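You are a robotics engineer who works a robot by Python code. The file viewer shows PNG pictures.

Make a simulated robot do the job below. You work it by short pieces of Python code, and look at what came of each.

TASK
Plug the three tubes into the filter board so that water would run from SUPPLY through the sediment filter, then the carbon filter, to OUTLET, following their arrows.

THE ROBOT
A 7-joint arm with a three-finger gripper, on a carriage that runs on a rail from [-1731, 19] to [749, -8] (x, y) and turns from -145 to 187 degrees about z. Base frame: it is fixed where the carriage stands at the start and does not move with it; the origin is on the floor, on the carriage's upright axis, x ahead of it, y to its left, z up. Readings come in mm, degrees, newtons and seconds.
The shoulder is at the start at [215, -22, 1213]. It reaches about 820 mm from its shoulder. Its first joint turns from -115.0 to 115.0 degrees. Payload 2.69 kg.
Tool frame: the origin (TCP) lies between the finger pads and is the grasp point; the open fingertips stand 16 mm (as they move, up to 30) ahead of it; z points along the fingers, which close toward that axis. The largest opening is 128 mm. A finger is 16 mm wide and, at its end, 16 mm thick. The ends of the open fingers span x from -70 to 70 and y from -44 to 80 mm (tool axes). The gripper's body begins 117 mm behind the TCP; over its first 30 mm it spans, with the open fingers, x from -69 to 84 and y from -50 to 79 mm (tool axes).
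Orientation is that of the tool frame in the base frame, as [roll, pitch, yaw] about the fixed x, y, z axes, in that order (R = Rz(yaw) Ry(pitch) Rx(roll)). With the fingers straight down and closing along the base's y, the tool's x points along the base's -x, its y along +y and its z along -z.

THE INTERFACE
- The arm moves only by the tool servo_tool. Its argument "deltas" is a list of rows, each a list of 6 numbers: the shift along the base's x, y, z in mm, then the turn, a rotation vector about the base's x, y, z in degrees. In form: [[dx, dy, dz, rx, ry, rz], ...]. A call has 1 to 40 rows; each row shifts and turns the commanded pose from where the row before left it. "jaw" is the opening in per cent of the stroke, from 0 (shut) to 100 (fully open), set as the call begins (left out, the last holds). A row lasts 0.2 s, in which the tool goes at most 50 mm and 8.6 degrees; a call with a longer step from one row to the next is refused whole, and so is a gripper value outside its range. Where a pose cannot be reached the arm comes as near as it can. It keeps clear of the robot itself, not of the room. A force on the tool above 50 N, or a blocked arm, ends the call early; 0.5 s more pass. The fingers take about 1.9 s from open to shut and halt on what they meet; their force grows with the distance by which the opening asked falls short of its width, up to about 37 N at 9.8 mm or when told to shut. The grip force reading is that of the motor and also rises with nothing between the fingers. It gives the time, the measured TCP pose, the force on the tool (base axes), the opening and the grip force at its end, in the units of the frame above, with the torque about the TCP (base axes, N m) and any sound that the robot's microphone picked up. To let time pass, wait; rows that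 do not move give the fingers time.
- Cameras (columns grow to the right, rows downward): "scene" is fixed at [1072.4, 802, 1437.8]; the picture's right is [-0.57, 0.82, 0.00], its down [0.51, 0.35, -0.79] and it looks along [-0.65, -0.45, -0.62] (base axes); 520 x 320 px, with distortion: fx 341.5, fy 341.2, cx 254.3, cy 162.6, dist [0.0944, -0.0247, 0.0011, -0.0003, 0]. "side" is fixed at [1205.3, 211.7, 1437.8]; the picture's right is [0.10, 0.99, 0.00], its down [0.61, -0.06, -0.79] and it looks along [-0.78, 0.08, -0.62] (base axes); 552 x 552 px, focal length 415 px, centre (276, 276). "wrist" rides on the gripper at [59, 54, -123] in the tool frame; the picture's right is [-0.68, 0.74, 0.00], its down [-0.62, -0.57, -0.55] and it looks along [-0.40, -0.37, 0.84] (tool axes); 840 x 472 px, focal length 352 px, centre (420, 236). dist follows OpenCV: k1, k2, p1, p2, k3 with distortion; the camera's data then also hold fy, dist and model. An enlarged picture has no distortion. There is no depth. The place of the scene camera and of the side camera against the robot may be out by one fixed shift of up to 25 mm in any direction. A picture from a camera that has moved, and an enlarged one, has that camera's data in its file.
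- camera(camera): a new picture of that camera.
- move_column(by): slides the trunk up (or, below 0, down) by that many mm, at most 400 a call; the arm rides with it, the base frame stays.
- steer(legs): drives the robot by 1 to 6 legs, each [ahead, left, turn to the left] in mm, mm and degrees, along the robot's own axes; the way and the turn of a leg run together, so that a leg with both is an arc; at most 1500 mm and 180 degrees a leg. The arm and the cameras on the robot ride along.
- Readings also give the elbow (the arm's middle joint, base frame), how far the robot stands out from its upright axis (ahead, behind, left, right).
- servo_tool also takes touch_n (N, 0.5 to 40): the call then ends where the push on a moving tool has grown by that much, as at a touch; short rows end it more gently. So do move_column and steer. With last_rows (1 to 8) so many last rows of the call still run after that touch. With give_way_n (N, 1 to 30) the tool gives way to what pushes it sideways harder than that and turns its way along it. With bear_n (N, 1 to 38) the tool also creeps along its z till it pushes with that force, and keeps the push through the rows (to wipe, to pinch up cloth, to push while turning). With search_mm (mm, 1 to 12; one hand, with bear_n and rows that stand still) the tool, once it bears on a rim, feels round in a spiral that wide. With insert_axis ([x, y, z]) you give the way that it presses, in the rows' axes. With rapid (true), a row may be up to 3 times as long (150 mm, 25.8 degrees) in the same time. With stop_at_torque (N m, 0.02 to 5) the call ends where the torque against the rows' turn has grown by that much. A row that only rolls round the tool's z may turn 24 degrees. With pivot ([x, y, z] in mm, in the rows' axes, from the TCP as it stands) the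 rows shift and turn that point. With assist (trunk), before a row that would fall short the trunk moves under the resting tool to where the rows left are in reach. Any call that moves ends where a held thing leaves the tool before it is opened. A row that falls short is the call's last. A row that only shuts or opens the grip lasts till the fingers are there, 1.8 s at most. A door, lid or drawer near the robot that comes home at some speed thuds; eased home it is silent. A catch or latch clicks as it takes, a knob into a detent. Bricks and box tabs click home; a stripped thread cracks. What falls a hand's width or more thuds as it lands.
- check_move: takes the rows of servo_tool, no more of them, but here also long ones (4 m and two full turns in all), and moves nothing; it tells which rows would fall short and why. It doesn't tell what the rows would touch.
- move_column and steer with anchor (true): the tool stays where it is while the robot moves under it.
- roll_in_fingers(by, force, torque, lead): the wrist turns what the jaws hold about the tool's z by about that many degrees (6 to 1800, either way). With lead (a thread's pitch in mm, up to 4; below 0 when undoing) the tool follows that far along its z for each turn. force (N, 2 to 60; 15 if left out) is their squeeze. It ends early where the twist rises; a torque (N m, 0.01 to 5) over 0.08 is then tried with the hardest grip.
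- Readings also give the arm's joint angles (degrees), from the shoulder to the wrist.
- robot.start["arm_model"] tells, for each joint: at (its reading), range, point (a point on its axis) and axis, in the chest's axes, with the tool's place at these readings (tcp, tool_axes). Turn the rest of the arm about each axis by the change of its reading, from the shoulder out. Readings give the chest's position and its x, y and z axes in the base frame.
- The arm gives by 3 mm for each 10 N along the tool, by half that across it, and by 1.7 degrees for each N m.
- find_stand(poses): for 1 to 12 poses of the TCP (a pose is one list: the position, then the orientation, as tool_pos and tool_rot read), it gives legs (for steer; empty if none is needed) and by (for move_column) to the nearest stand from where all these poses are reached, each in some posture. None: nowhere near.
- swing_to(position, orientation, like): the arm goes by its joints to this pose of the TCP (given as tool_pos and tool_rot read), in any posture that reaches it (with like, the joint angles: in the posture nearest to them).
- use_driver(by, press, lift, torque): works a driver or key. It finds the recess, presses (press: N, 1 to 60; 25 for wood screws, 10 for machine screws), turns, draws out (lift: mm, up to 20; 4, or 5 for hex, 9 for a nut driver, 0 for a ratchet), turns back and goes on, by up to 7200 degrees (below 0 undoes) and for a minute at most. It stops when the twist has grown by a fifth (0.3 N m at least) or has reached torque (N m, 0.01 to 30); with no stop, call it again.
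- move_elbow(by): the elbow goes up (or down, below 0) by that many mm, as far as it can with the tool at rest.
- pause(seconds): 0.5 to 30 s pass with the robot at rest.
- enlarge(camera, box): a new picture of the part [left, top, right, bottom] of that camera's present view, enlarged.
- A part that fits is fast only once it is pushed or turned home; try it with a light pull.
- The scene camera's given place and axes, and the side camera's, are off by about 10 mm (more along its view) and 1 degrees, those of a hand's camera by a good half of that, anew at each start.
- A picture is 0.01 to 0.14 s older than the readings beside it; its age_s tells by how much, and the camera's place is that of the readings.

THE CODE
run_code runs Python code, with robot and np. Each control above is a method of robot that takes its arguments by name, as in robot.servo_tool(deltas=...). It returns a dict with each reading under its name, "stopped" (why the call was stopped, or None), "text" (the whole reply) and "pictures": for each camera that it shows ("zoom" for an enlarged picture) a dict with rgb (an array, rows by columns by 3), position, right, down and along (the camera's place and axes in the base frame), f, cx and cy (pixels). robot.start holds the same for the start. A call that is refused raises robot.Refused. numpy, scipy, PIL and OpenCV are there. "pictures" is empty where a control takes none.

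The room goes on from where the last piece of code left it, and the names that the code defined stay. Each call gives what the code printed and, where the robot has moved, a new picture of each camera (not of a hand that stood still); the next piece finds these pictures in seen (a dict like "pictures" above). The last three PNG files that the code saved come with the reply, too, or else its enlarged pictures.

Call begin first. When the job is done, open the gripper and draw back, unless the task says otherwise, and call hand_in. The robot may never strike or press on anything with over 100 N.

Request:
begin()

```text
The code runs in /workdir/runs/start0.
clock: 0.0
tool_pos: [583.8, -92.8, 1126.9]
tool_rot: [180.0, 0.0, 179.9]
contact_force: [0.3, 0.6, -0.1]
moment: [-0.01, -0.01, 0.01]
finger_gap: 128.1
gripper_force: 0.2
joint angles: [8.1, 2.7, 24.6, 92.0, -20.9, 74.7, -31.7]
elbow: [362.8, -50.2, 1479.1]
trunk travel left (down, up): [-850.0, 140.0]
robot x, y, heading: [1.5, 0.0, -0.2]
stands out: [960.0, 1942.0, 250.0, 219.0]
chest position: [-1.2, -0.2, 1234.1]
chest axes: [[1.0, 0.0, 0.0], [0.0, 1.0, 0.0], [0.0, 0.0, 1.0]]
at 0 s; pictures: scene, wrist, side
```

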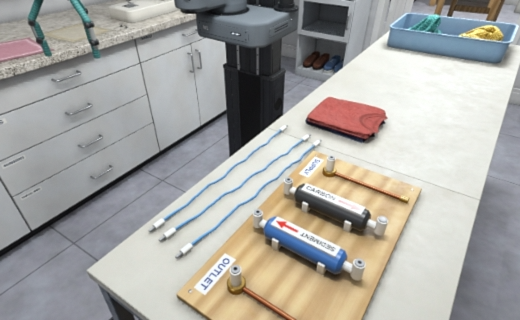

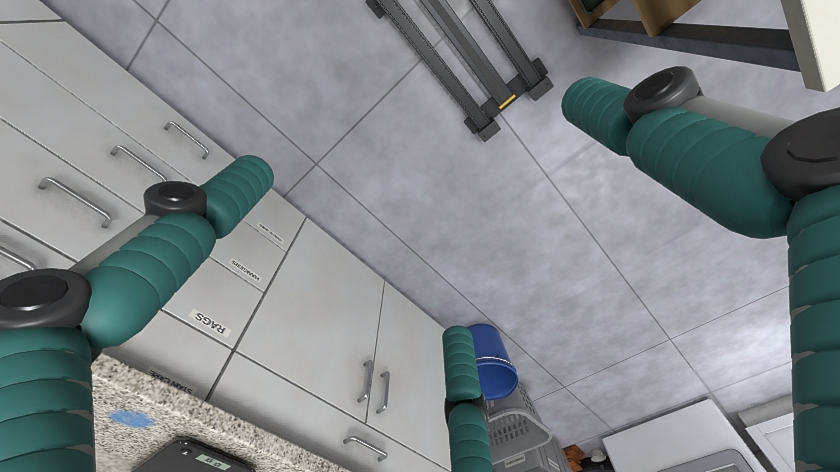

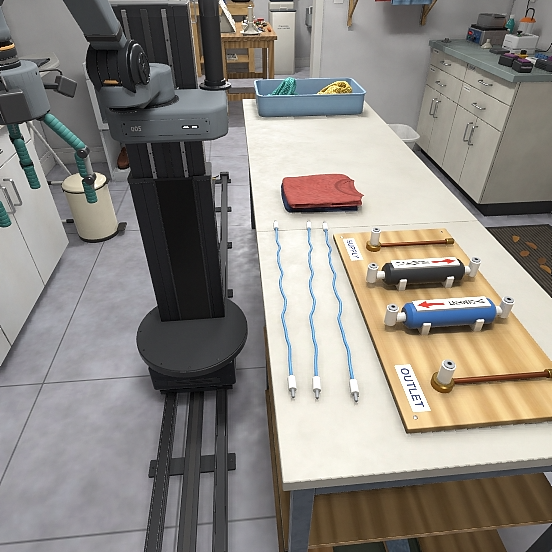

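```python
import json
print({k:v for k,v in robot.start.items() if k not in('pictures',)})
for k,v in robot.start['pictures'].items():
    print(k,{a:b for a,b in v.items() if a!='rgb'})
r=robot.enlarge(camera='side',box=[330,210,552,440])
r=robot.enlarge(camera='side',box=[260,200,400,420])
r=robot.enlarge(camera='scene',box=[140,110,430,320])
```

```text
{'stopped': None, 'text': 'clock: 0.0\ntool_pos: [583.8, -92.8, 1126.9]\ntool_rot: [180.0, 0.0, 179.9]\ncontact_force: [0.3, 0.6, -0.1]\nmoment: [-0.01, -0.01, 0.01]\nfinger_gap: 128.1\ngripper_force: 0.2\njoint angles: [8.1, 2.7, 24.6, 92.0, -20.9, 74.7, -31.7]\nelbow: [362.8, -50.2, 1479.1]\ntrunk travel left (down, up): [-850.0, 140.0]\nrobot x, y, heading: [1.5, 0.0, -0.2]\nstands out: [960.0, 1942.0, 250.0, 219.0]\nchest position: [-1.2, -0.2, 1234.1]\nchest axes: [[1.0, 0.0, 0.0], [0.0, 1.0, 0.0], [0.0, 0.0, 1.0]]', 'clock': 0.0, 'tool_pos': [583.8, -92.8, 1126.9], 'tool_rot': [180.0, 0.0, 179.9], 'contact_force': [0.3, 0.6, -0.1], 'moment': [-0.01, -0.01, 0.01], 'finger_gap': 128.1, 'gripper_force': 0.2, 'joint angles': [8.1, 2.7, 24.6, 92.0, -20.9, 74.7, -31.7], 'elbow': [362.8, -50.2, 1479.1], 'trunk travel left (down, up)': [-850.0, 140.0], 'robot x, y, heading': [1.5, 0.0, -0.2], 'stands out': [960.0, 1942.0, 250.0, 219.0], 'chest position': [-1.2, -0.2, 1234.1], 'chest axes': [[1.0, 0.0, 0.0], [0.0, 1.0, 0.0], [0.0, 0.0, 1.0]], 'arm_model': {'at': [8.14, 2.68, 24.64, 91.96, -20.9, 74.73, -31.73], 'range': [[-112.0, 112.0], [-135.0, 135.0], [-18.0, 155.0], [2.0, 147.0], [-164.0, 164.0], [-164.0, 164.0], [-172.0, 172.0]], 'point': [[60.0, 0.0, -100.0], [215.4, -22.2, -20.0], [215.4, -22.2, 0.0], [364.4, -50.7, 246.4], [445.3, -66.2, 244.4], [584.5, -92.8, 173.4], [584.5, -92.8, 103.4]], 'axis': [[0.0, 0.0, -1.0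], [0.0, 0.0, -1.0], [0.1878, 0.9822, 0.0], [0.1878, 0.9822, 0.0], [0.8783, -0.1679, -0.4477], [0.4553, 0.7366, -0.5001], [0.0, 0.0001, -1.0]], 'slides': [False, False, False, False, False, False, False], 'tcp': [584.5, -92.8, -106.6], 'tool_axes': [[-1.0, 0.0, 0.0], [0.0, 1.0, 0.0001], [0.0, 0.0001, -1.0]]}}
scene {'position': array([1072.4,  802. , 1437.8]), 'right': array([-0.5715,  0.8206,  0.    ]), 'down': array([ 0.5053,  0.352 , -0.7879]), 'along': array([-0.6465, -0.4503, -0.6158]), 'f': 341.5, 'cx': 254.3, 'cy': 162.6, 'fy': 341.2, 'dist': array([ 0.0944, -0.0247,  0.0011, -0.0003,  0.    ]), 'model': 'radial', 'age_s': 0.063}
wrist {'position': array([ 525. ,  -39. , 1248.6]), 'right': array([ 6.775e-01,  7.356e-01, -4.000e-04]), 'down': array([ 0.6148, -0.566 ,  0.5493]), 'along': array([ 0.4039, -0.3723, -0.8356]), 'f': 352.1, 'cx': 420.0, 'cy': 236.0, 'age_s': 0.029}
side {'position': array([1205.3,  211.7, 1437.8]), 'right': array([0.1039, 0.9946, 0.    ]), 'down': array([ 0.6118, -0.0639, -0.7885]), 'along': array([-0.7842,  0.0819, -0.6151]), 'f': 414.9, 'cx': 276.0, 'cy': 276.0, 'age_s': 0.043}
at 0 s; pictures: 002_zoom.png, 003_zoom.png, 004_zoom.png
```

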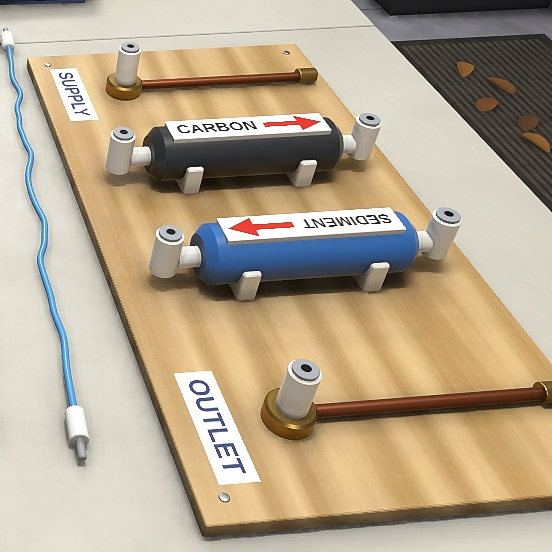

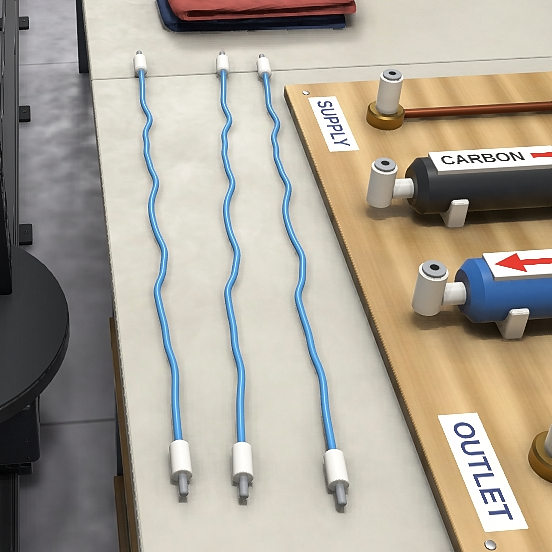

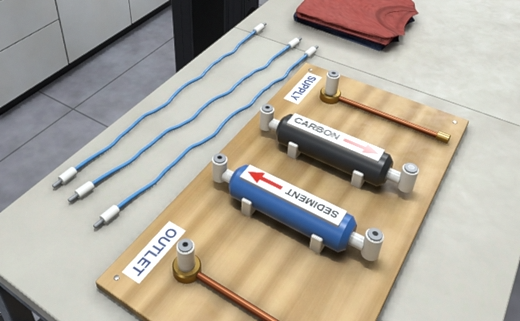

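```python
import cv2
from scipy.spatial.transform import Rotation as Rot
from PIL import Image
np.set_printoptions(precision=1,suppress=True,linewidth=150)
def ray(c,u,v):
    if 'dist' in c and c.get('dist') is not None and np.any(np.array(c['dist'])!=0):
        K=np.array([[c['f'],0,c['cx']],[0,c.get('fy',c['f']),c['cy']],[0,0,1]])
        p=cv2.undistortPoints(np.array([[[u,v]]],float),K,np.array(c['dist'],float))[0,0]
        x,y=p
    else:
        x=(u-c['cx'])/c['f'];y=(v-c['cy'])/c['f']
    d=np.array(c['right'])*x+np.array(c['down'])*y+np.array(c['along'])
    return np.array(c['position'],float),d/np.linalg.norm(d)
def tri(rays):
    A=np.zeros((3,3));b=np.zeros(3)
    for o,d in rays:
        M=np.eye(3)-np.outer(d,d);A+=M;b+=M@o
    p=np.linalg.solve(A,b)
    return p,[float(np.linalg.norm((np.eye(3)-np.outer(d,d))@(p-o))) for o,d in rays]
def onz(c,u,v,z):
    o,d=ray(c,u,v);return o+d*(z-o[2])/d[2]
def proj(c,P):
    q=np.array(P,float)-c['position']
    z=q@c['along']
    return np.array([c['cx']+c['f']*(q@c['right'])/z,c['cy']+c['f']*(q@c['down'])/z])
zA=robot.enlarge(camera='side',box=[330,210,552,440])['pictures']['zoom']
zB=robot.enlarge(camera='side',box=[260,200,400,420])['pictures']['zoom']
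zC=robot.enlarge(camera='scene',box=[140,110,430,320])['pictures']['zoom']
for z in (zA,zB,zC): print({a:b for a,b in z.items() if a!='rgb'},z['rgb'].shape)
pts={'sup':((zA,130,47),(zC,333,75)),'cL':((zA,123,133),(zC,267,109)),'cR':((zA,369,118),(zC,409,169)),
'sL':((zA,169,233),(zC,219,159)),'sR':((zA,448,213),(zC,374,234)),'out':((zA,305,369),(zC,185,245)),
't1n':((zB,181,461),(zC,68,175)),'t2n':((zB,242,461),(zC,84,188)),'t3n':((zB,336,467),(zC,110,213)),
't1f':((zB,140,62),(zC,259,29)),'t2f':((zB,222,63),(zC,294,43)),'t3f':((zB,264,66),(zC,311,51)),
'screw':((zA,224,497),(zC,118,277)),'screw2':((zA,46,62),(zC,310,69)),'screw3':((zA,286,52),(zC,455,122))}
for k,v in pts.items():
    p,e=tri([ray(*a) for a in v]);print(k,p,np.array(e))
```

```text
{'position': array([1205.3,  211.7, 1437.8]), 'right': array([0.1, 1. , 0. ]), 'down': array([ 0.6, -0.1, -0.8]), 'along': array([-0.8,  0.1, -0.6]), 'f': 995.8, 'cx': -110.4, 'cy': 158.4, 'age_s': 0.043} (552, 552, 3)
{'position': array([1205.3,  211.7, 1437.8]), 'right': array([0.1, 1. , 0. ]), 'down': array([ 0.6, -0.1, -0.8]), 'along': array([-0.8,  0.1, -0.6]), 'f': 1041.0, 'cx': 140.5, 'cy': 190.7, 'age_s': 0.043} (552, 552, 3)
{'position': array([1072.4,  802. , 1437.8]), 'right': array([-0.6,  0.8,  0. ]), 'down': array([ 0.5,  0.4, -0.8]), 'along': array([-0.6, -0.5, -0.6]), 'f': 529.8, 'cx': 214.3, 'cy': 81.4, 'age_s': 0.063} (321, 520, 3)
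sup [353.5 553.  887.7] [6.6 6.6]
cL [495.  504.2 885.6] [5.8 5.8]
cR [503.6 735.1 894. ] [3.8 3.8]
sL [629.6 503.3 884.4] [4.5 4.5]
sR [636.1 736.1 894.4] [1.7 1.7]
out [775.7 552.6 885.8] [1.7 1.7]
t1n [737.8 291.3 814. ] [4.2 4.2]
t2n [744.9 334.6 818.3] [3.7 3.7]
t3n [757.5 400.6 819.5] [3.3 3.3]
t1f [203.1 318.  822.5] [10.4 10.4]
t2f [213.3 409.2 823.9] [8.4 8.4]
t3f [225.5 454.2 826.4] [6.7 6.7]
screw [831.2 484.8 825.9] [0.8 0.8]
screw2 [290.8 484.1 833.7] [7.1 7.1]
screw3 [299.2 756.6 839. ] [3.1 3.1]
at 0 s; pictures: 005_zoom.png, 006_zoom.png, 007_zoom.png
```

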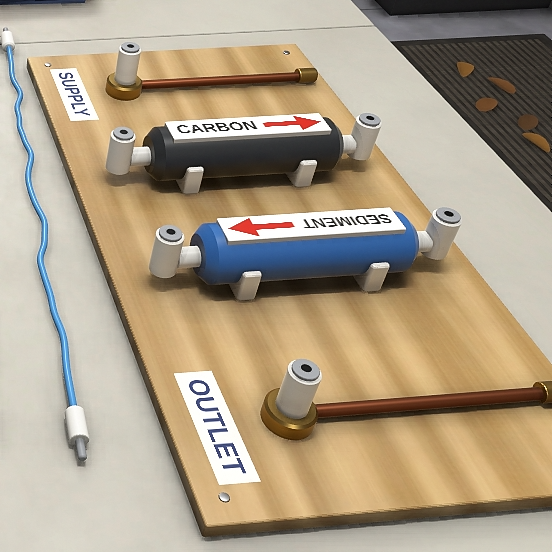

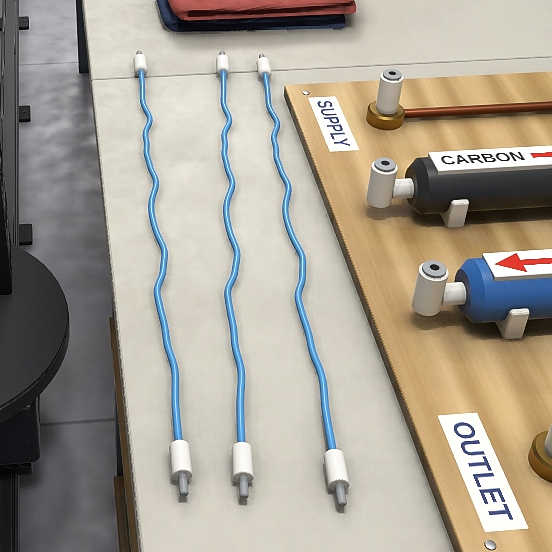

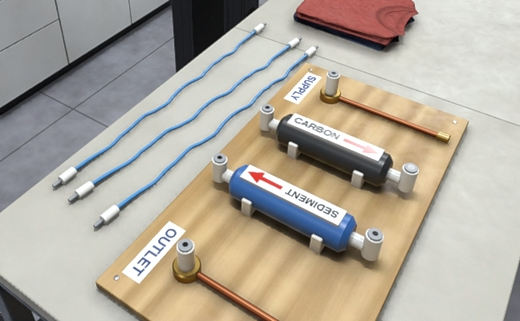

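```python
r=robot.steer(legs=[[0,0,90]])
print(r['text'])
r=robot.steer(legs=[[0,-450,0]])
print(r['text'])
```

```text
clock: 4.1
tool_pos: [76.0, 588.1, 1127.0]
tool_rot: [-179.9, 0.0, -88.4]
contact_force: [0.7, -0.2, 0.0]
moment: [0.0, -0.03, 0.04]
finger_gap: 128.1
gripper_force: 0.1
joint angles: [8.1, 2.7, 24.6, 91.9, -21.0, 74.7, -31.6]
elbow: [38.0, 366.6, 1480.4]
trunk travel left (down, up): [-850.0, 140.0]
robot x, y, heading: [1.8, -0.1, 91.7]
stands out: [665.0, 218.0, 1944.0, 963.0]
chest position: [-1.5, -0.2, 1234.1]
chest axes: [[-0.0279, 0.9996, 0.0], [-0.9996, -0.0279, -0.0003], [-0.0003, -0.0001, 1.0]]
clock: 7.4
tool_pos: [533.0, 583.2, 1125.8]
tool_rot: [180.0, 0.0, -88.4]
contact_force: [-0.6, -0.5, 0.2]
moment: [0.02, 0.01, -0.02]
finger_gap: 128.1
gripper_force: 0.1
joint angles: [8.1, 2.7, 24.6, 92.0, -20.9, 74.7, -31.7]
elbow: [496.5, 361.9, 1476.7]
trunk travel left (down, up): [-850.0, 140.0]
robot x, y, heading: [455.6, -8.8, 91.2]
stands out: [665.0, 218.0, 2401.0, 507.0]
chest position: [456.2, -5.3, 1232.9]
chest axes: [[-0.028, 0.9996, -0.0001], [-0.9996, -0.028, -0.0002], [-0.0002, 0.0001, 1.0]]
at 7 s; pictures: scene, wrist, side
```

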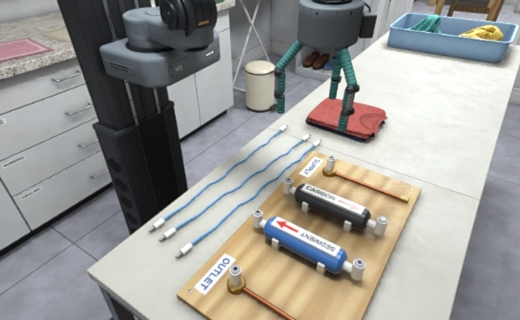

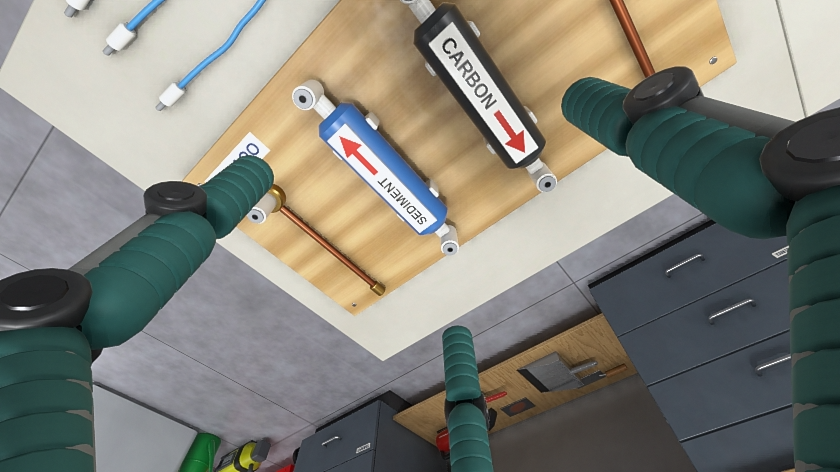

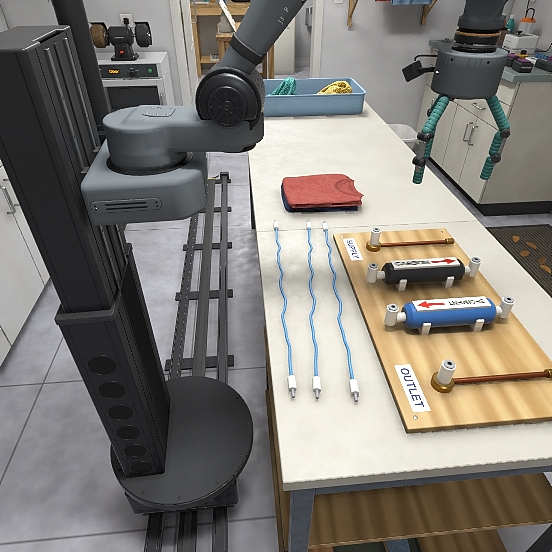

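```python
state={'r':r}
def RM(rpy): return Rot.from_euler('xyz',rpy,degrees=True).as_matrix()
def RPY(R): return Rot.from_matrix(R).as_euler('xyz',degrees=True)
def cur():
    r=state['r'];return np.array(r['tool_pos'],float),RM(r['tool_rot'])
def brief(r):
    print('t',r['clock'],'pos',r['tool_pos'],'rot',r['tool_rot'],'F',r['contact_force'],'M',r['moment'],'gap',r['finger_gap'],'gf',r['gripper_force'],'J',r['joint angles'],'stop:',r['stopped'])
    ex=[l for l in r['text'].split('\n') if not l.split(':')[0] in ('clock','tool_pos','tool_rot','contact_force','moment','finger_gap','gripper_force','joint angles','elbow','trunk travel left (down, up)','robot x, y, heading','stands out','chest position','chest axes')]
    if ex: print('   ',ex)
def servo(deltas,quiet=False,**k):
    r=robot.servo_tool(deltas=[[float(x) for x in d] for d in deltas],**k);state['r']=r
    if not quiet: brief(r)
    return r
def rows_to(p,R=None,step=30,astep=6,frm=None):
    p0,R0=frm if frm is not None else cur()
    if R is None:R=R0
    d=np.array(p,float)-p0;rv=Rot.from_matrix(R@R0.T).as_rotvec(degrees=True)
    n=int(max(1,np.ceil(np.linalg.norm(d)/step),np.ceil(np.linalg.norm(rv)/astep)))
    return [list(d/n)+list(rv/n)]*n
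def goto(p,R=None,step=30,astep=6,quiet=False,**k):
    rows=rows_to(p,R,step,astep)
    while rows:
        r=servo(rows[:40],quiet=quiet,**k);rows=rows[40:]
        if r['stopped']:break
    return r
def jaw(j,n=1,quiet=False): return servo([[0]*6]*n,jaw=j,quiet=quiet)
def cam(c='wrist'): return robot.camera(camera=c)['pictures'][c]
def zoom(c,box): return robot.enlarge(camera=c,box=[int(b) for b in box])['pictures']['zoom']
def save(im,name):
    Image.fromarray(im['rgb'] if isinstance(im,dict) else im).save(name)
ims=[];ims2=[];ims3=[]
for j in (50,25,12,0):
    r=jaw(j)
    ims.append(cam('wrist')['rgb']);ims2.append(zoom('side',[390,50,540,200])['rgb']);ims3.append(zoom('scene',[250,20,400,170])['rgb'])
save(np.vstack([np.hstack(ims[:2]),np.hstack(ims[2:])]),'a.png')
save(np.hstack(ims2),'b.png');save(np.hstack(ims3),'c.png')
```

```text
t 8.7 pos [533.3, 583.0, 1125.9] rot [180.0, 0.0, -88.4] F [0.0, -0.3, 0.3] M [0.04, 0.05, 0.0] gap 64.2 gf 0.3 J [8.1, 2.7, 24.6, 92.0, -20.9, 74.7, -31.7] stop: None
    ['mean force: [-0.08, -0.2, -0.17]', "joints allow a turn about the tool's z of: [220.0, -150.0]"]
t 9.4 pos [533.3, 583.0, 1125.9] rot [180.0, 0.0, -88.4] F [0.8, -0.2, 0.2] M [-0.01, 0.0, 0.04] gap 31.8 gf 0.1 J [8.1, 2.7, 24.6, 92.0, -20.9, 74.7, -31.7] stop: None
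    ['mean force: [-0.19, 0.01, 0.09]', "joints allow a turn about the tool's z of: [220.0, -150.0]"]
t 10.2 pos [533.3, 583.0, 1125.9] rot [180.0, 0.0, -88.4] F [0.1, -0.5, 0.2] M [-0.05, -0.02, -0.01] gap 15.9 gf 0.1 J [8.1, 2.7, 24.6, 92.0, -20.9, 74.7, -31.7] stop: None
    ['mean force: [0.16, -0.07, -0.5]', "joints allow a turn about the tool's z of: [220.0, -150.0]"]
t 10.8 pos [533.3, 582.9, 1125.9] rot [180.0, 0.0, -88.4] F [-0.3, -0.2, -0.1] M [-0.04, 0.0, 0.0] gap 2.3 gf 15.6 J [8.1, 2.7, 24.6, 92.0, -20.9, 74.7, -31.7] stop: None
    ['mean force: [-0.02, 0.22, -0.03]', "joints allow a turn about the tool's z of: [220.0, -150.0]"]
at 11 s; pictures: scene, wrist, side, a.png
```

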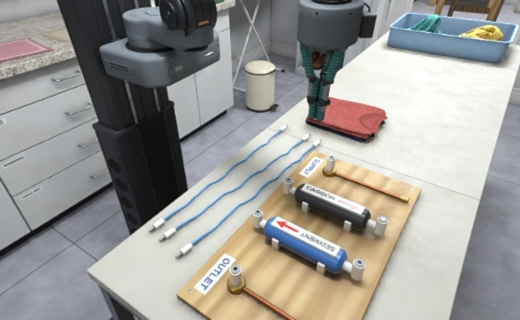

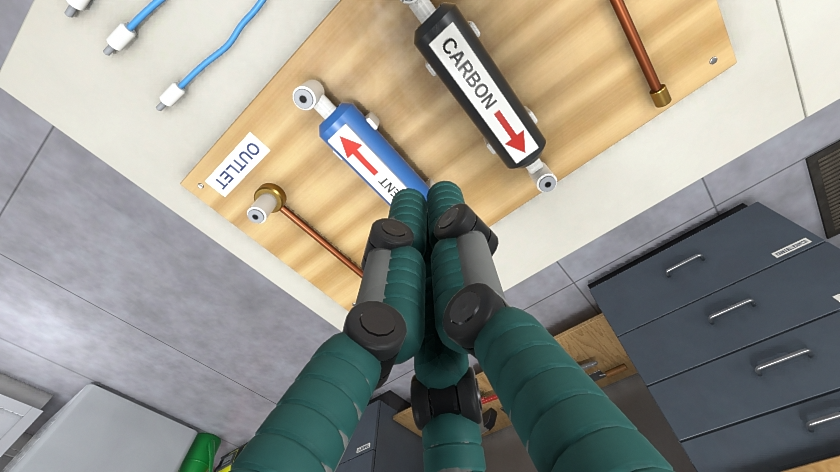

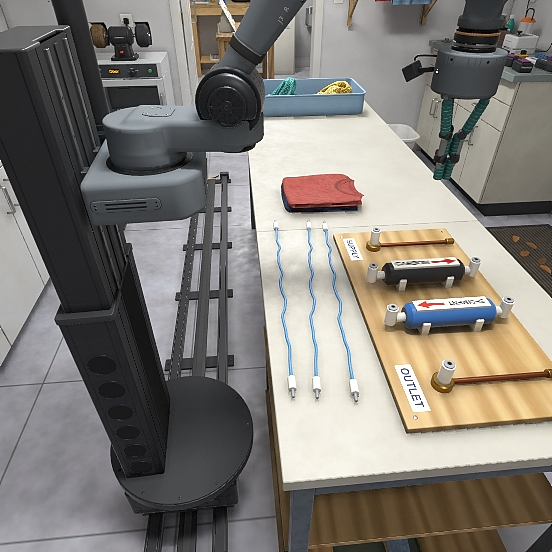

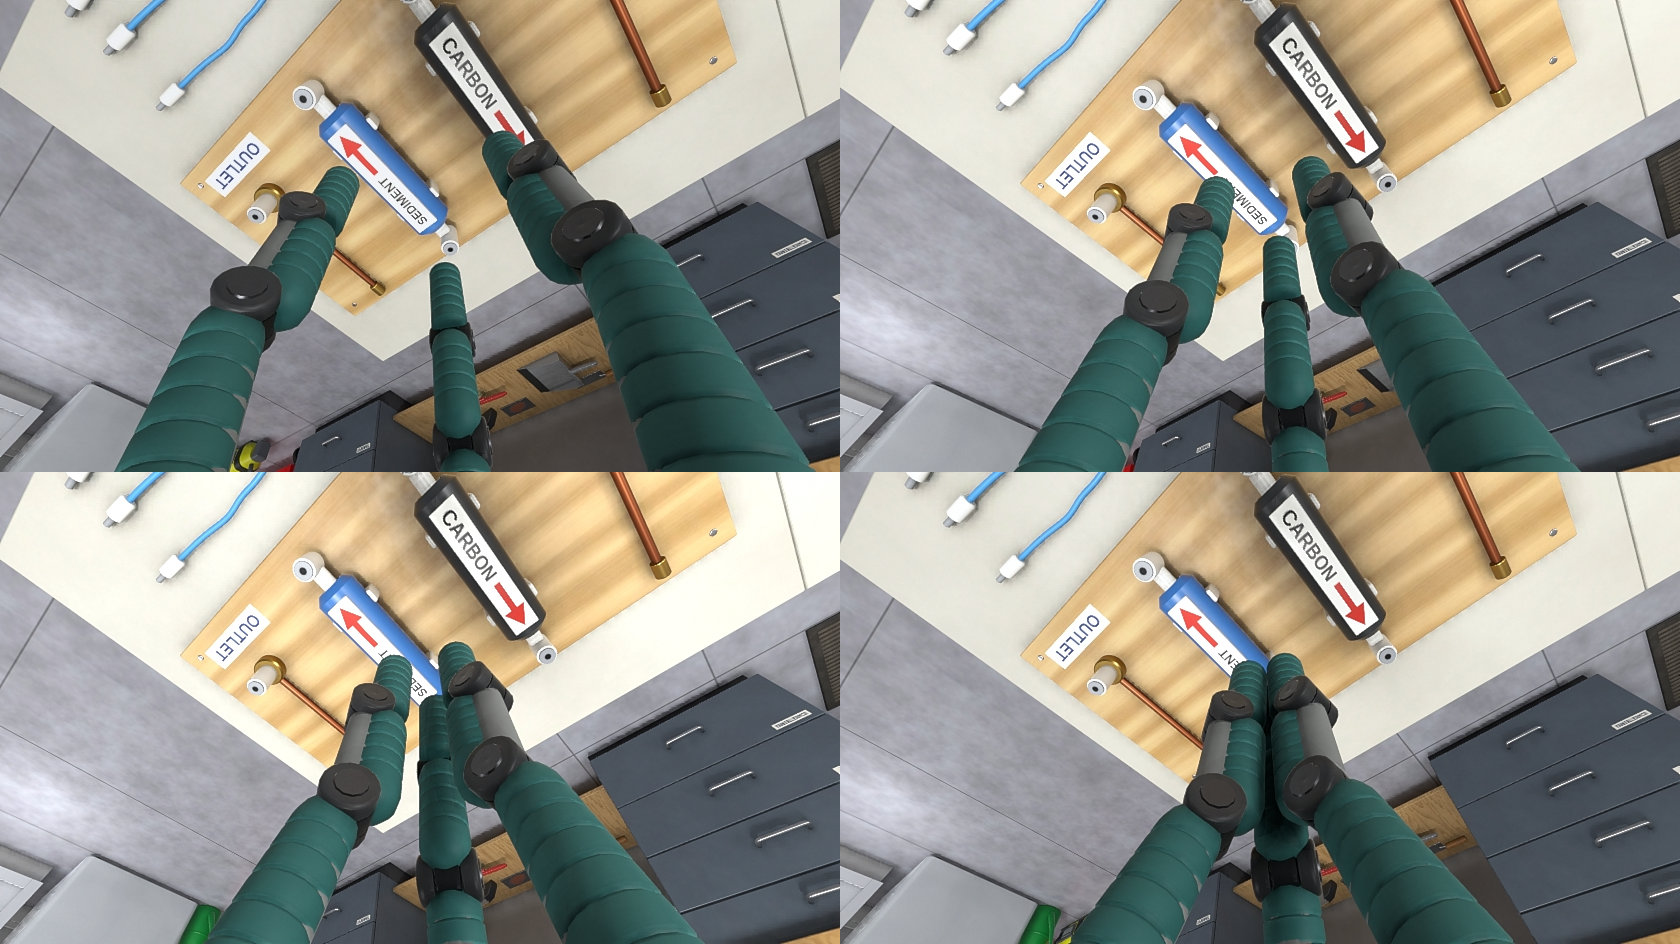

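View /workdir/runs/start0/b.png

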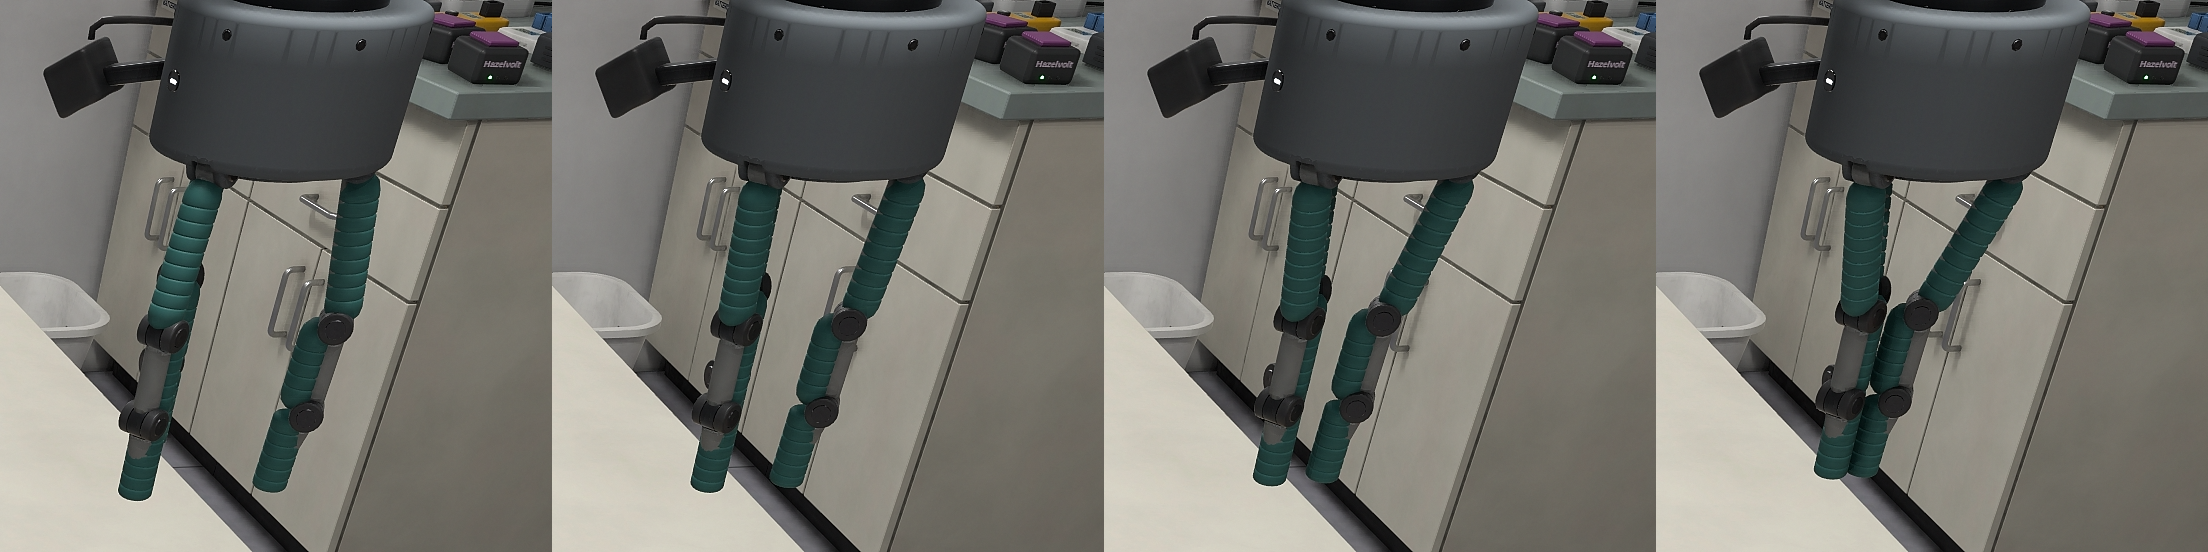

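View /workdir/runs/start0/c.png

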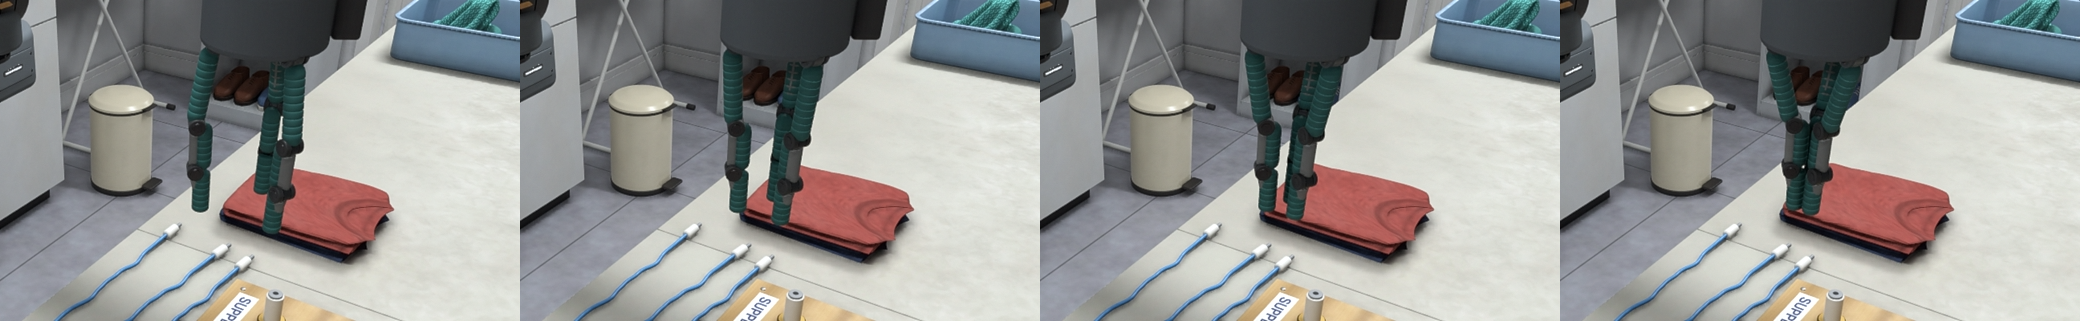

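```python
def Rdown(yaw): return RM([180,0,yaw])
views=[]
def snap():
    c=cam('wrist');p,R=cur();views.append(dict(cam=c,p=p,R=R));return c
jaw(100)
goto([700,400,1000],Rdown(-90))
c=snap()
goto([740,345,900],Rdown(-90))
c=snap()
u,v=proj(c,[745,335,818]);print(u,v)
z=zoom('wrist',[u-90,v-70,u+90,v+70])
```

```text
t 12.8 pos [533.3, 583.0, 1125.9] rot [180.0, 0.0, -88.4] F [0.1, 0.1, -0.2] M [-0.02, -0.01, 0.0] gap 127.6 gf 0.0 J [8.1, 2.7, 24.6, 92.0, -20.9, 74.7, -31.7] stop: None
    ['mean force: [0.03, -0.15, -0.31]', "joints allow a turn about the tool's z of: [220.0, -150.0]"]
t 15.4 pos [701.8, 398.3, 1000.2] rot [180.0, 0.1, -89.8] F [-0.6, -0.2, -0.2] M [-0.05, 0.01, -0.03] gap 127.6 gf 0.1 J [28.3, 14.3, 23.3, 134.1, -6.6, 26.1, -47.9] stop: None
    ["joints allow a turn about the tool's z of: [240.0, -140.0]"]
t 16.8 pos [737.6, 345.6, 899.8] rot [-180.0, 0.1, -90.0] F [-1.2, -0.1, 0.0] M [-0.02, 0.03, 0.01] gap 127.6 gf 0.1 J [31.8, 22.7, 43.2, 137.3, -3.4, -0.6, -49.0] stop: None
    ["joints allow a turn about the tool's z of: [360.0, -280.0]"]
396.8791546566481 159.9188359235518
at 17 s; pictures: scene, wrist, side, 033_zoom.png
```

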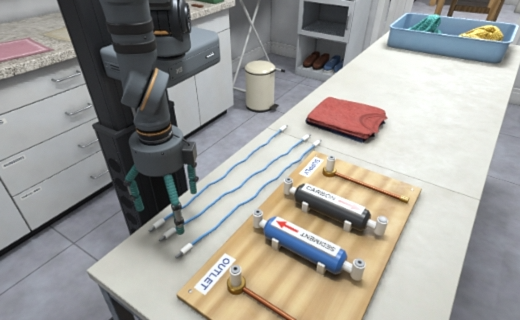

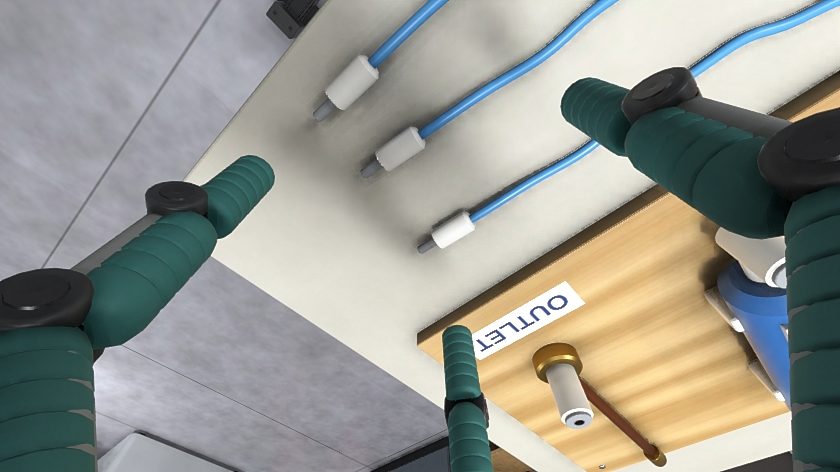

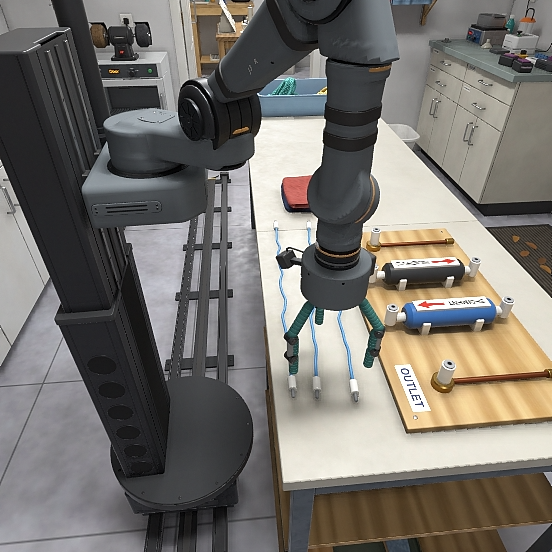

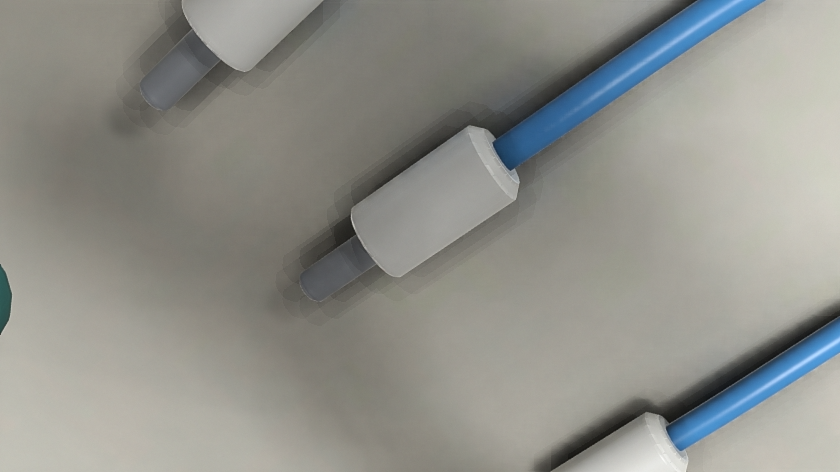

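```python
goto([740,345,1000],quiet=True)
for p,yaw in [([700,540,980],-90),([640,620,990],-45),([560,620,1000],0),([480,600,990],-90),([450,620,990],-140),([600,650,990],-175),([420,500,990],-90)]:
    goto(p,Rdown(yaw));robot.pause(seconds=0.5);jaw(100,quiet=True);snap()
ims=[v['cam']['rgb'] for v in views]
save(np.vstack([np.hstack(ims[0:2]),np.hstack(ims[2:4]),np.hstack(ims[4:6]),np.hstack(ims[6:8])]),'a.png')
```

```text
t 19.9 pos [703.1, 540.3, 982.1] rot [179.8, -0.2, -89.9] F [-0.1, -0.4, -0.2] M [0.0, -0.01, -0.01] gap 127.6 gf 0.0 J [22.6, 8.5, 41.4, 99.3, -11.8, 46.0, -41.8] stop: None
    ["joints allow a turn about the tool's z of: [230.0, -140.0]"]
t 22.8 pos [639.4, 621.2, 988.1] rot [179.9, 0.1, -45.1] F [0.6, -0.2, -0.9] M [-0.01, 0.0, 0.03] gap 127.6 gf 0.0 J [21.9, -3.0, 48.4, 81.7, -15.4, 58.4, -78.0] stop: None
    ["joints allow a turn about the tool's z of: [270.0, -100.0]"]
t 25.6 pos [560.0, 618.4, 1000.1] rot [-179.8, -0.4, 0.4] F [-0.4, -0.2, 1.0] M [0.04, 0.02, -0.01] gap 127.6 gf 0.1 J [21.3, -12.9, 43.4, 89.1, -15.1, 55.2, -111.6] stop: None
    ["joints allow a turn about the tool's z of: [300.0, -60.0]"]
t 29.9 pos [479.4, 601.5, 991.0] rot [-179.9, 0.0, -89.9] F [0.4, -0.2, 0.6] M [-0.01, -0.05, 0.0] gap 127.6 gf 0.0 J [5.0, -1.2, 39.9, 99.4, -12.5, 47.4, -14.6] stop: None
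    ["joints allow a turn about the tool's z of: [200.0, -160.0]"]
t 32.8 pos [451.4, 617.7, 989.6] rot [179.9, -0.3, -140.3] F [0.3, -0.5, 0.9] M [0.0, 0.01, 0.01] gap 127.6 gf 0.0 J [-3.5, 6.7, 43.0, 93.4, -12.9, 51.0, 34.8] stop: None
    ["joints allow a turn about the tool's z of: [150.0, -210.0]"]
t 35.5 pos [596.3, 650.7, 990.7] rot [180.0, 0.1, -175.3] F [-0.8, -0.4, 1.0] M [0.03, 0.0, -0.03] gap 127.6 gf 0.0 J [5.2, 13.0, 52.2, 73.1, -17.6, 64.0, 51.4] stop: None
    ["joints allow a turn about the tool's z of: [130.0, -230.0]"]
t 39.8 pos [420.7, 501.0, 987.9] rot [-179.5, 0.0, -89.7] F [0.2, 0.0, 0.5] M [-0.05, 0.03, -0.03] gap 127.6 gf 0.1 J [-3.9, 1.3, 27.4, 128.7, -8.4, 27.8, -1.9] stop: None
    ["joints allow a turn about the tool's z of: [190.0, -180.0]"]
at 41 s; pictures: scene, wrist, side, a.png
```

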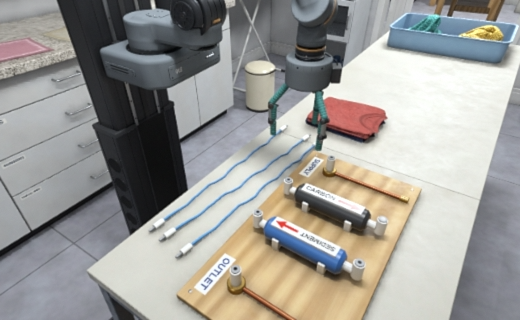

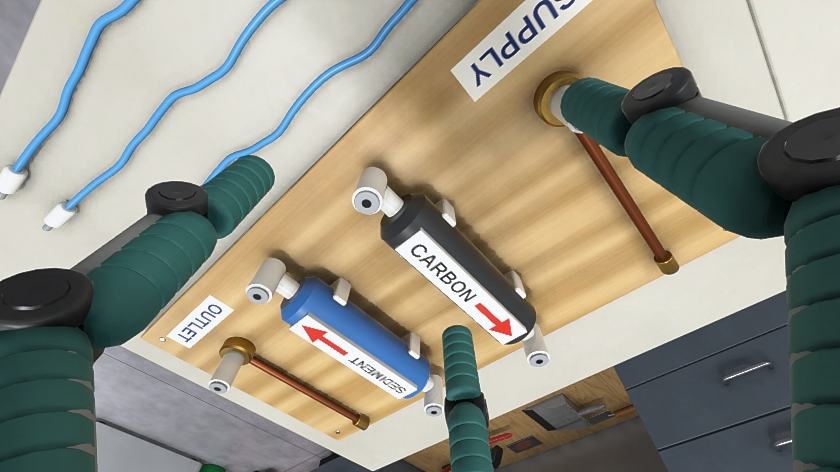

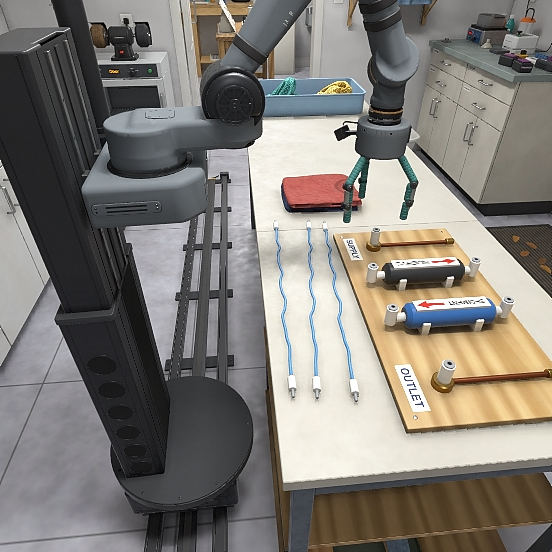

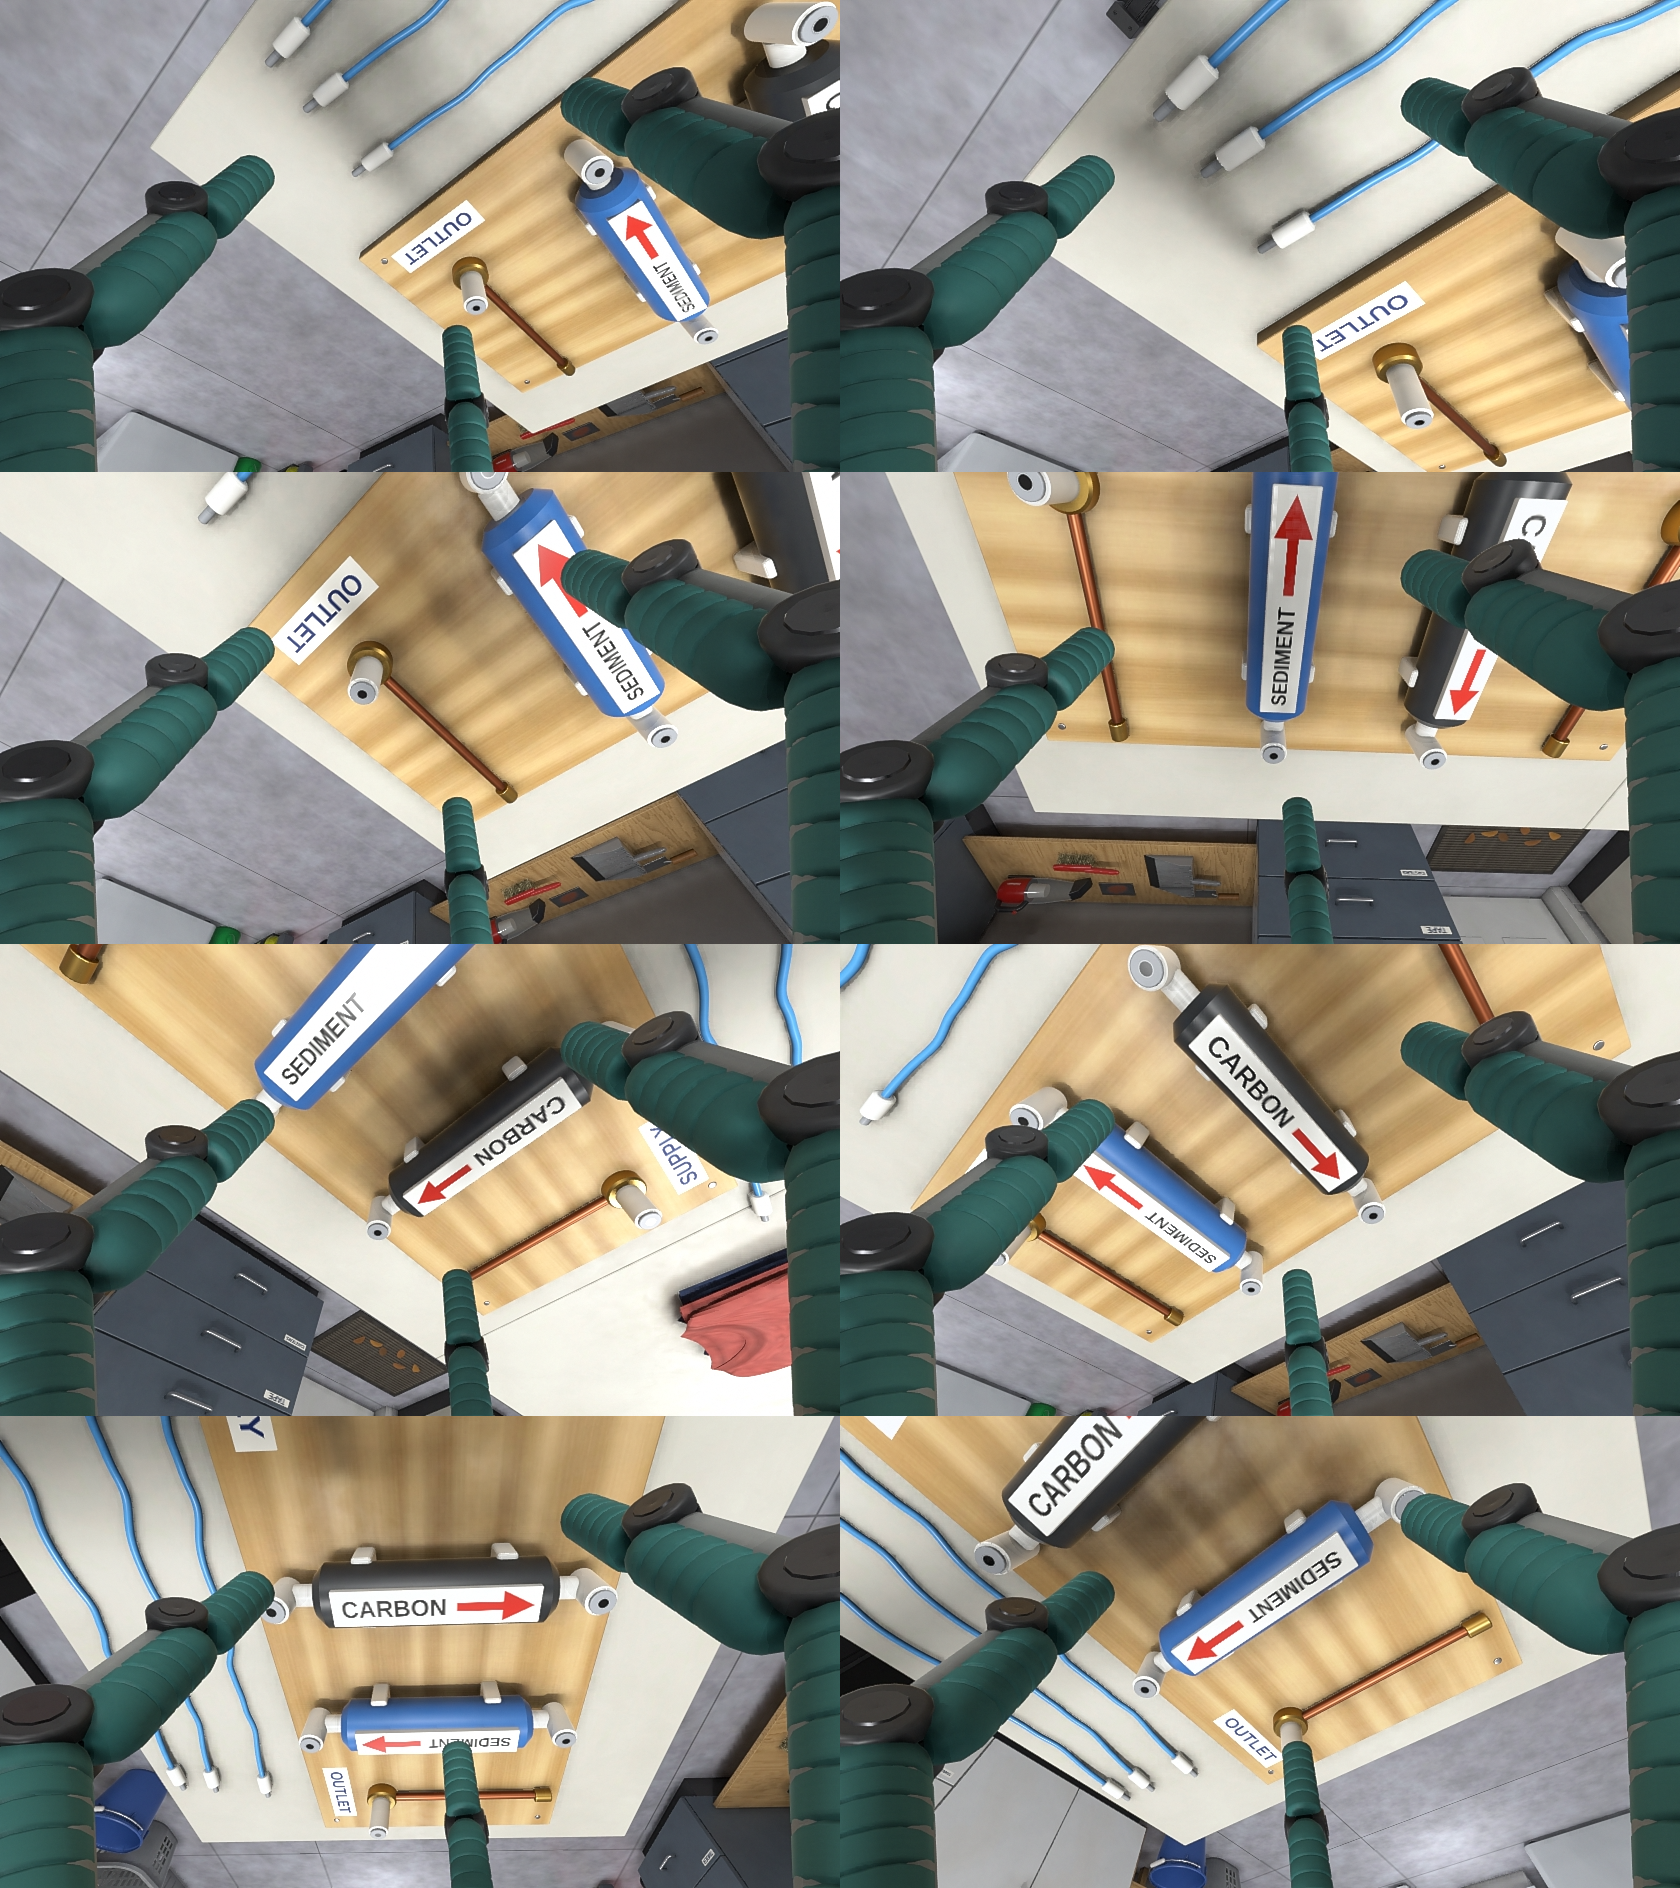

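```python
from scipy.optimize import least_squares
obs=[(0,'out',476,308),(0,'sL',599,172),(0,'sR',708,338),(0,'cL',820,24),
(1,'out',579,422),
(2,'out',362,221),(2,'sR',665,267),
(3,'out',185,10),(3,'sR',433,283),(3,'cR',594,290),
(4,'cR',377,288),
(5,'cL',306,25),(5,'sL',183,177),(5,'cR',532,271),(5,'sR',411,345),
(6,'cL',274,196),(6,'cR',603,187),(6,'sL',309,330),(6,'sR',566,325),
(7,'cL',149,144),(7,'sL',305,273),
(8,'cL',366,203),(8,'sL',257,296),(8,'cR',539,361),(8,'sR',434,411),(8,'out',217,389)]
def refine(rgb,u,v,w=7):
    g=rgb.astype(float).mean(2)
    for it in range(3):
        u0,v0=int(round(u)),int(round(v))
        y0,y1,x0,x1=max(v0-w,0),v0+w+1,max(u0-w,0),u0+w+1
        P=g[y0:y1,x0:x1];yy,xx=np.mgrid[y0:y0+P.shape[0],x0:x0+P.shape[1]]
        m=(xx-u)**2+(yy-v)**2<=w*w
        lo=P[m].min();hi=np.percentile(P[m],70)
        W=np.clip((lo+0.75*(hi-lo))-P,0,None)*m
        u,v=(W*xx).sum()/W.sum(),(W*yy).sum()/W.sum()
    return u+0.5,v+0.5
O=[]
for i,n,u,v in obs:
    c=views[i]['cam'];dist=np.linalg.norm(c['position']-np.array(tri([ray(*a) for a in pts[n]])[0]))
    w=int(np.clip(352*6.5/dist,4,11))
    uu,vv=refine(c['rgb'],u,v,w);O.append((i,n,uu,vv))
# nominal mount
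for v in views:
    c=v['cam'];Rc=np.column_stack([c['right'],c['down'],c['along']])
    print(v['R'].T@(c['position']-v['p']),np.round(Rot.from_matrix(v['R'].T@Rc).as_rotvec(degrees=True),2))
names=['cL','cR','sL','sR','out']
P0=np.array([tri([ray(*a) for a in pts[n]])[0] for n in names])
def fix(c,x):
    Rc=np.column_stack([c['right'],c['down'],c['along']])
    R2=Rc@Rot.from_rotvec(x[3:6],degrees=True).as_matrix()
    d=dict(c);d['position']=c['position']+Rc@x[:3];d['right'],d['down'],d['along']=R2.T
    return d
def res(x):
    P=x[6:].reshape(-1,3);o=[]
    for i,n,u,v in O:
        o+=list(proj(fix(views[i]['cam'],x),P[names.index(n)])-[u,v])
    return np.r_[o,x[:3]/10,x[3:6]/1.0]
s=least_squares(res,np.r_[np.zeros(6),P0.ravel()],loss='soft_l1')
np.set_printoptions(precision=2)
print(s.x[:6]);print(s.x[6:].reshape(-1,3));
for o,e in zip(O,res(s.x)[:-6].reshape(-1,2)):print(o[:2],e)
WX=s.x[:6]
```

```text
[  59.9   54.8 -123.9] [-16.8 -38.3 128. ]
[  59.    56.3 -121.7] [-16.8 -38.4 128.2]
[  59.1   54.3 -121.1] [-16.9 -38.3 128.2]
[  57.3   56.  -123.7] [-16.8 -38.2 128.1]
[  57.6   55.  -123.6] [-16.7 -38.2 127.9]
[  59.7   56.5 -123.4] [-16.6 -38.3 128. ]
[  59.4   56.3 -123.5] [-16.8 -38.3 128. ]
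[  59.6   55.  -121.5] [-17.  -38.3 127.9]
[  60.5   53.9 -121.6] [-16.7 -38.1 128. ]
[-4.39  2.59  1.37  0.07 -0.08 -0.28]
[[484.17 502.85 881.19]
 [485.75 743.64 882.26]
 [624.54 502.19 882.12]
 [626.21 742.79 882.13]
 [773.89 550.76 882.28]]
(0, 'out') [ 0.5 -1.2]
(0, 'sL') [-0.09  0.41]
(0, 'sR') [-0.45 -0.33]
(0, 'cL') [-0.07 -0.24]
(1, 'out') [-0.97  0.64]
(2, 'out') [1.74 0.44]
(2, 'sR') [2.72 1.21]
(3, 'out') [-0.11 -0.6 ]
(3, 'sR') [-1.06 -0.25]
(3, 'cR') [-0.71 -0.32]
(4, 'cR') [0.04 0.39]
(5, 'cL') [-0.42 -0.23]
(5, 'sL') [ 0.11 -0.79]
(5, 'cR') [-0.22  0.27]
(5, 'sR') [-0.28 -0.43]
(6, 'cL') [ 0.98 -0.12]
(6, 'cR') [-0.86 -0.67]
(6, 'sL') [-0.36 -1.39]
(6, 'sR') [-0.85 -1.05]
(7, 'cL') [-0.13  0.48]
(7, 'sL') [0.19 0.72]
(8, 'cL') [0.72 0.24]
(8, 'sL') [0.23 1.  ]
(8, 'cR') [1.06 1.21]
(8, 'sR') [0.51 0.9 ]
(8, 'out') [0.32 0.06]
at 41 s; pictures: none, as the robot has not moved
```

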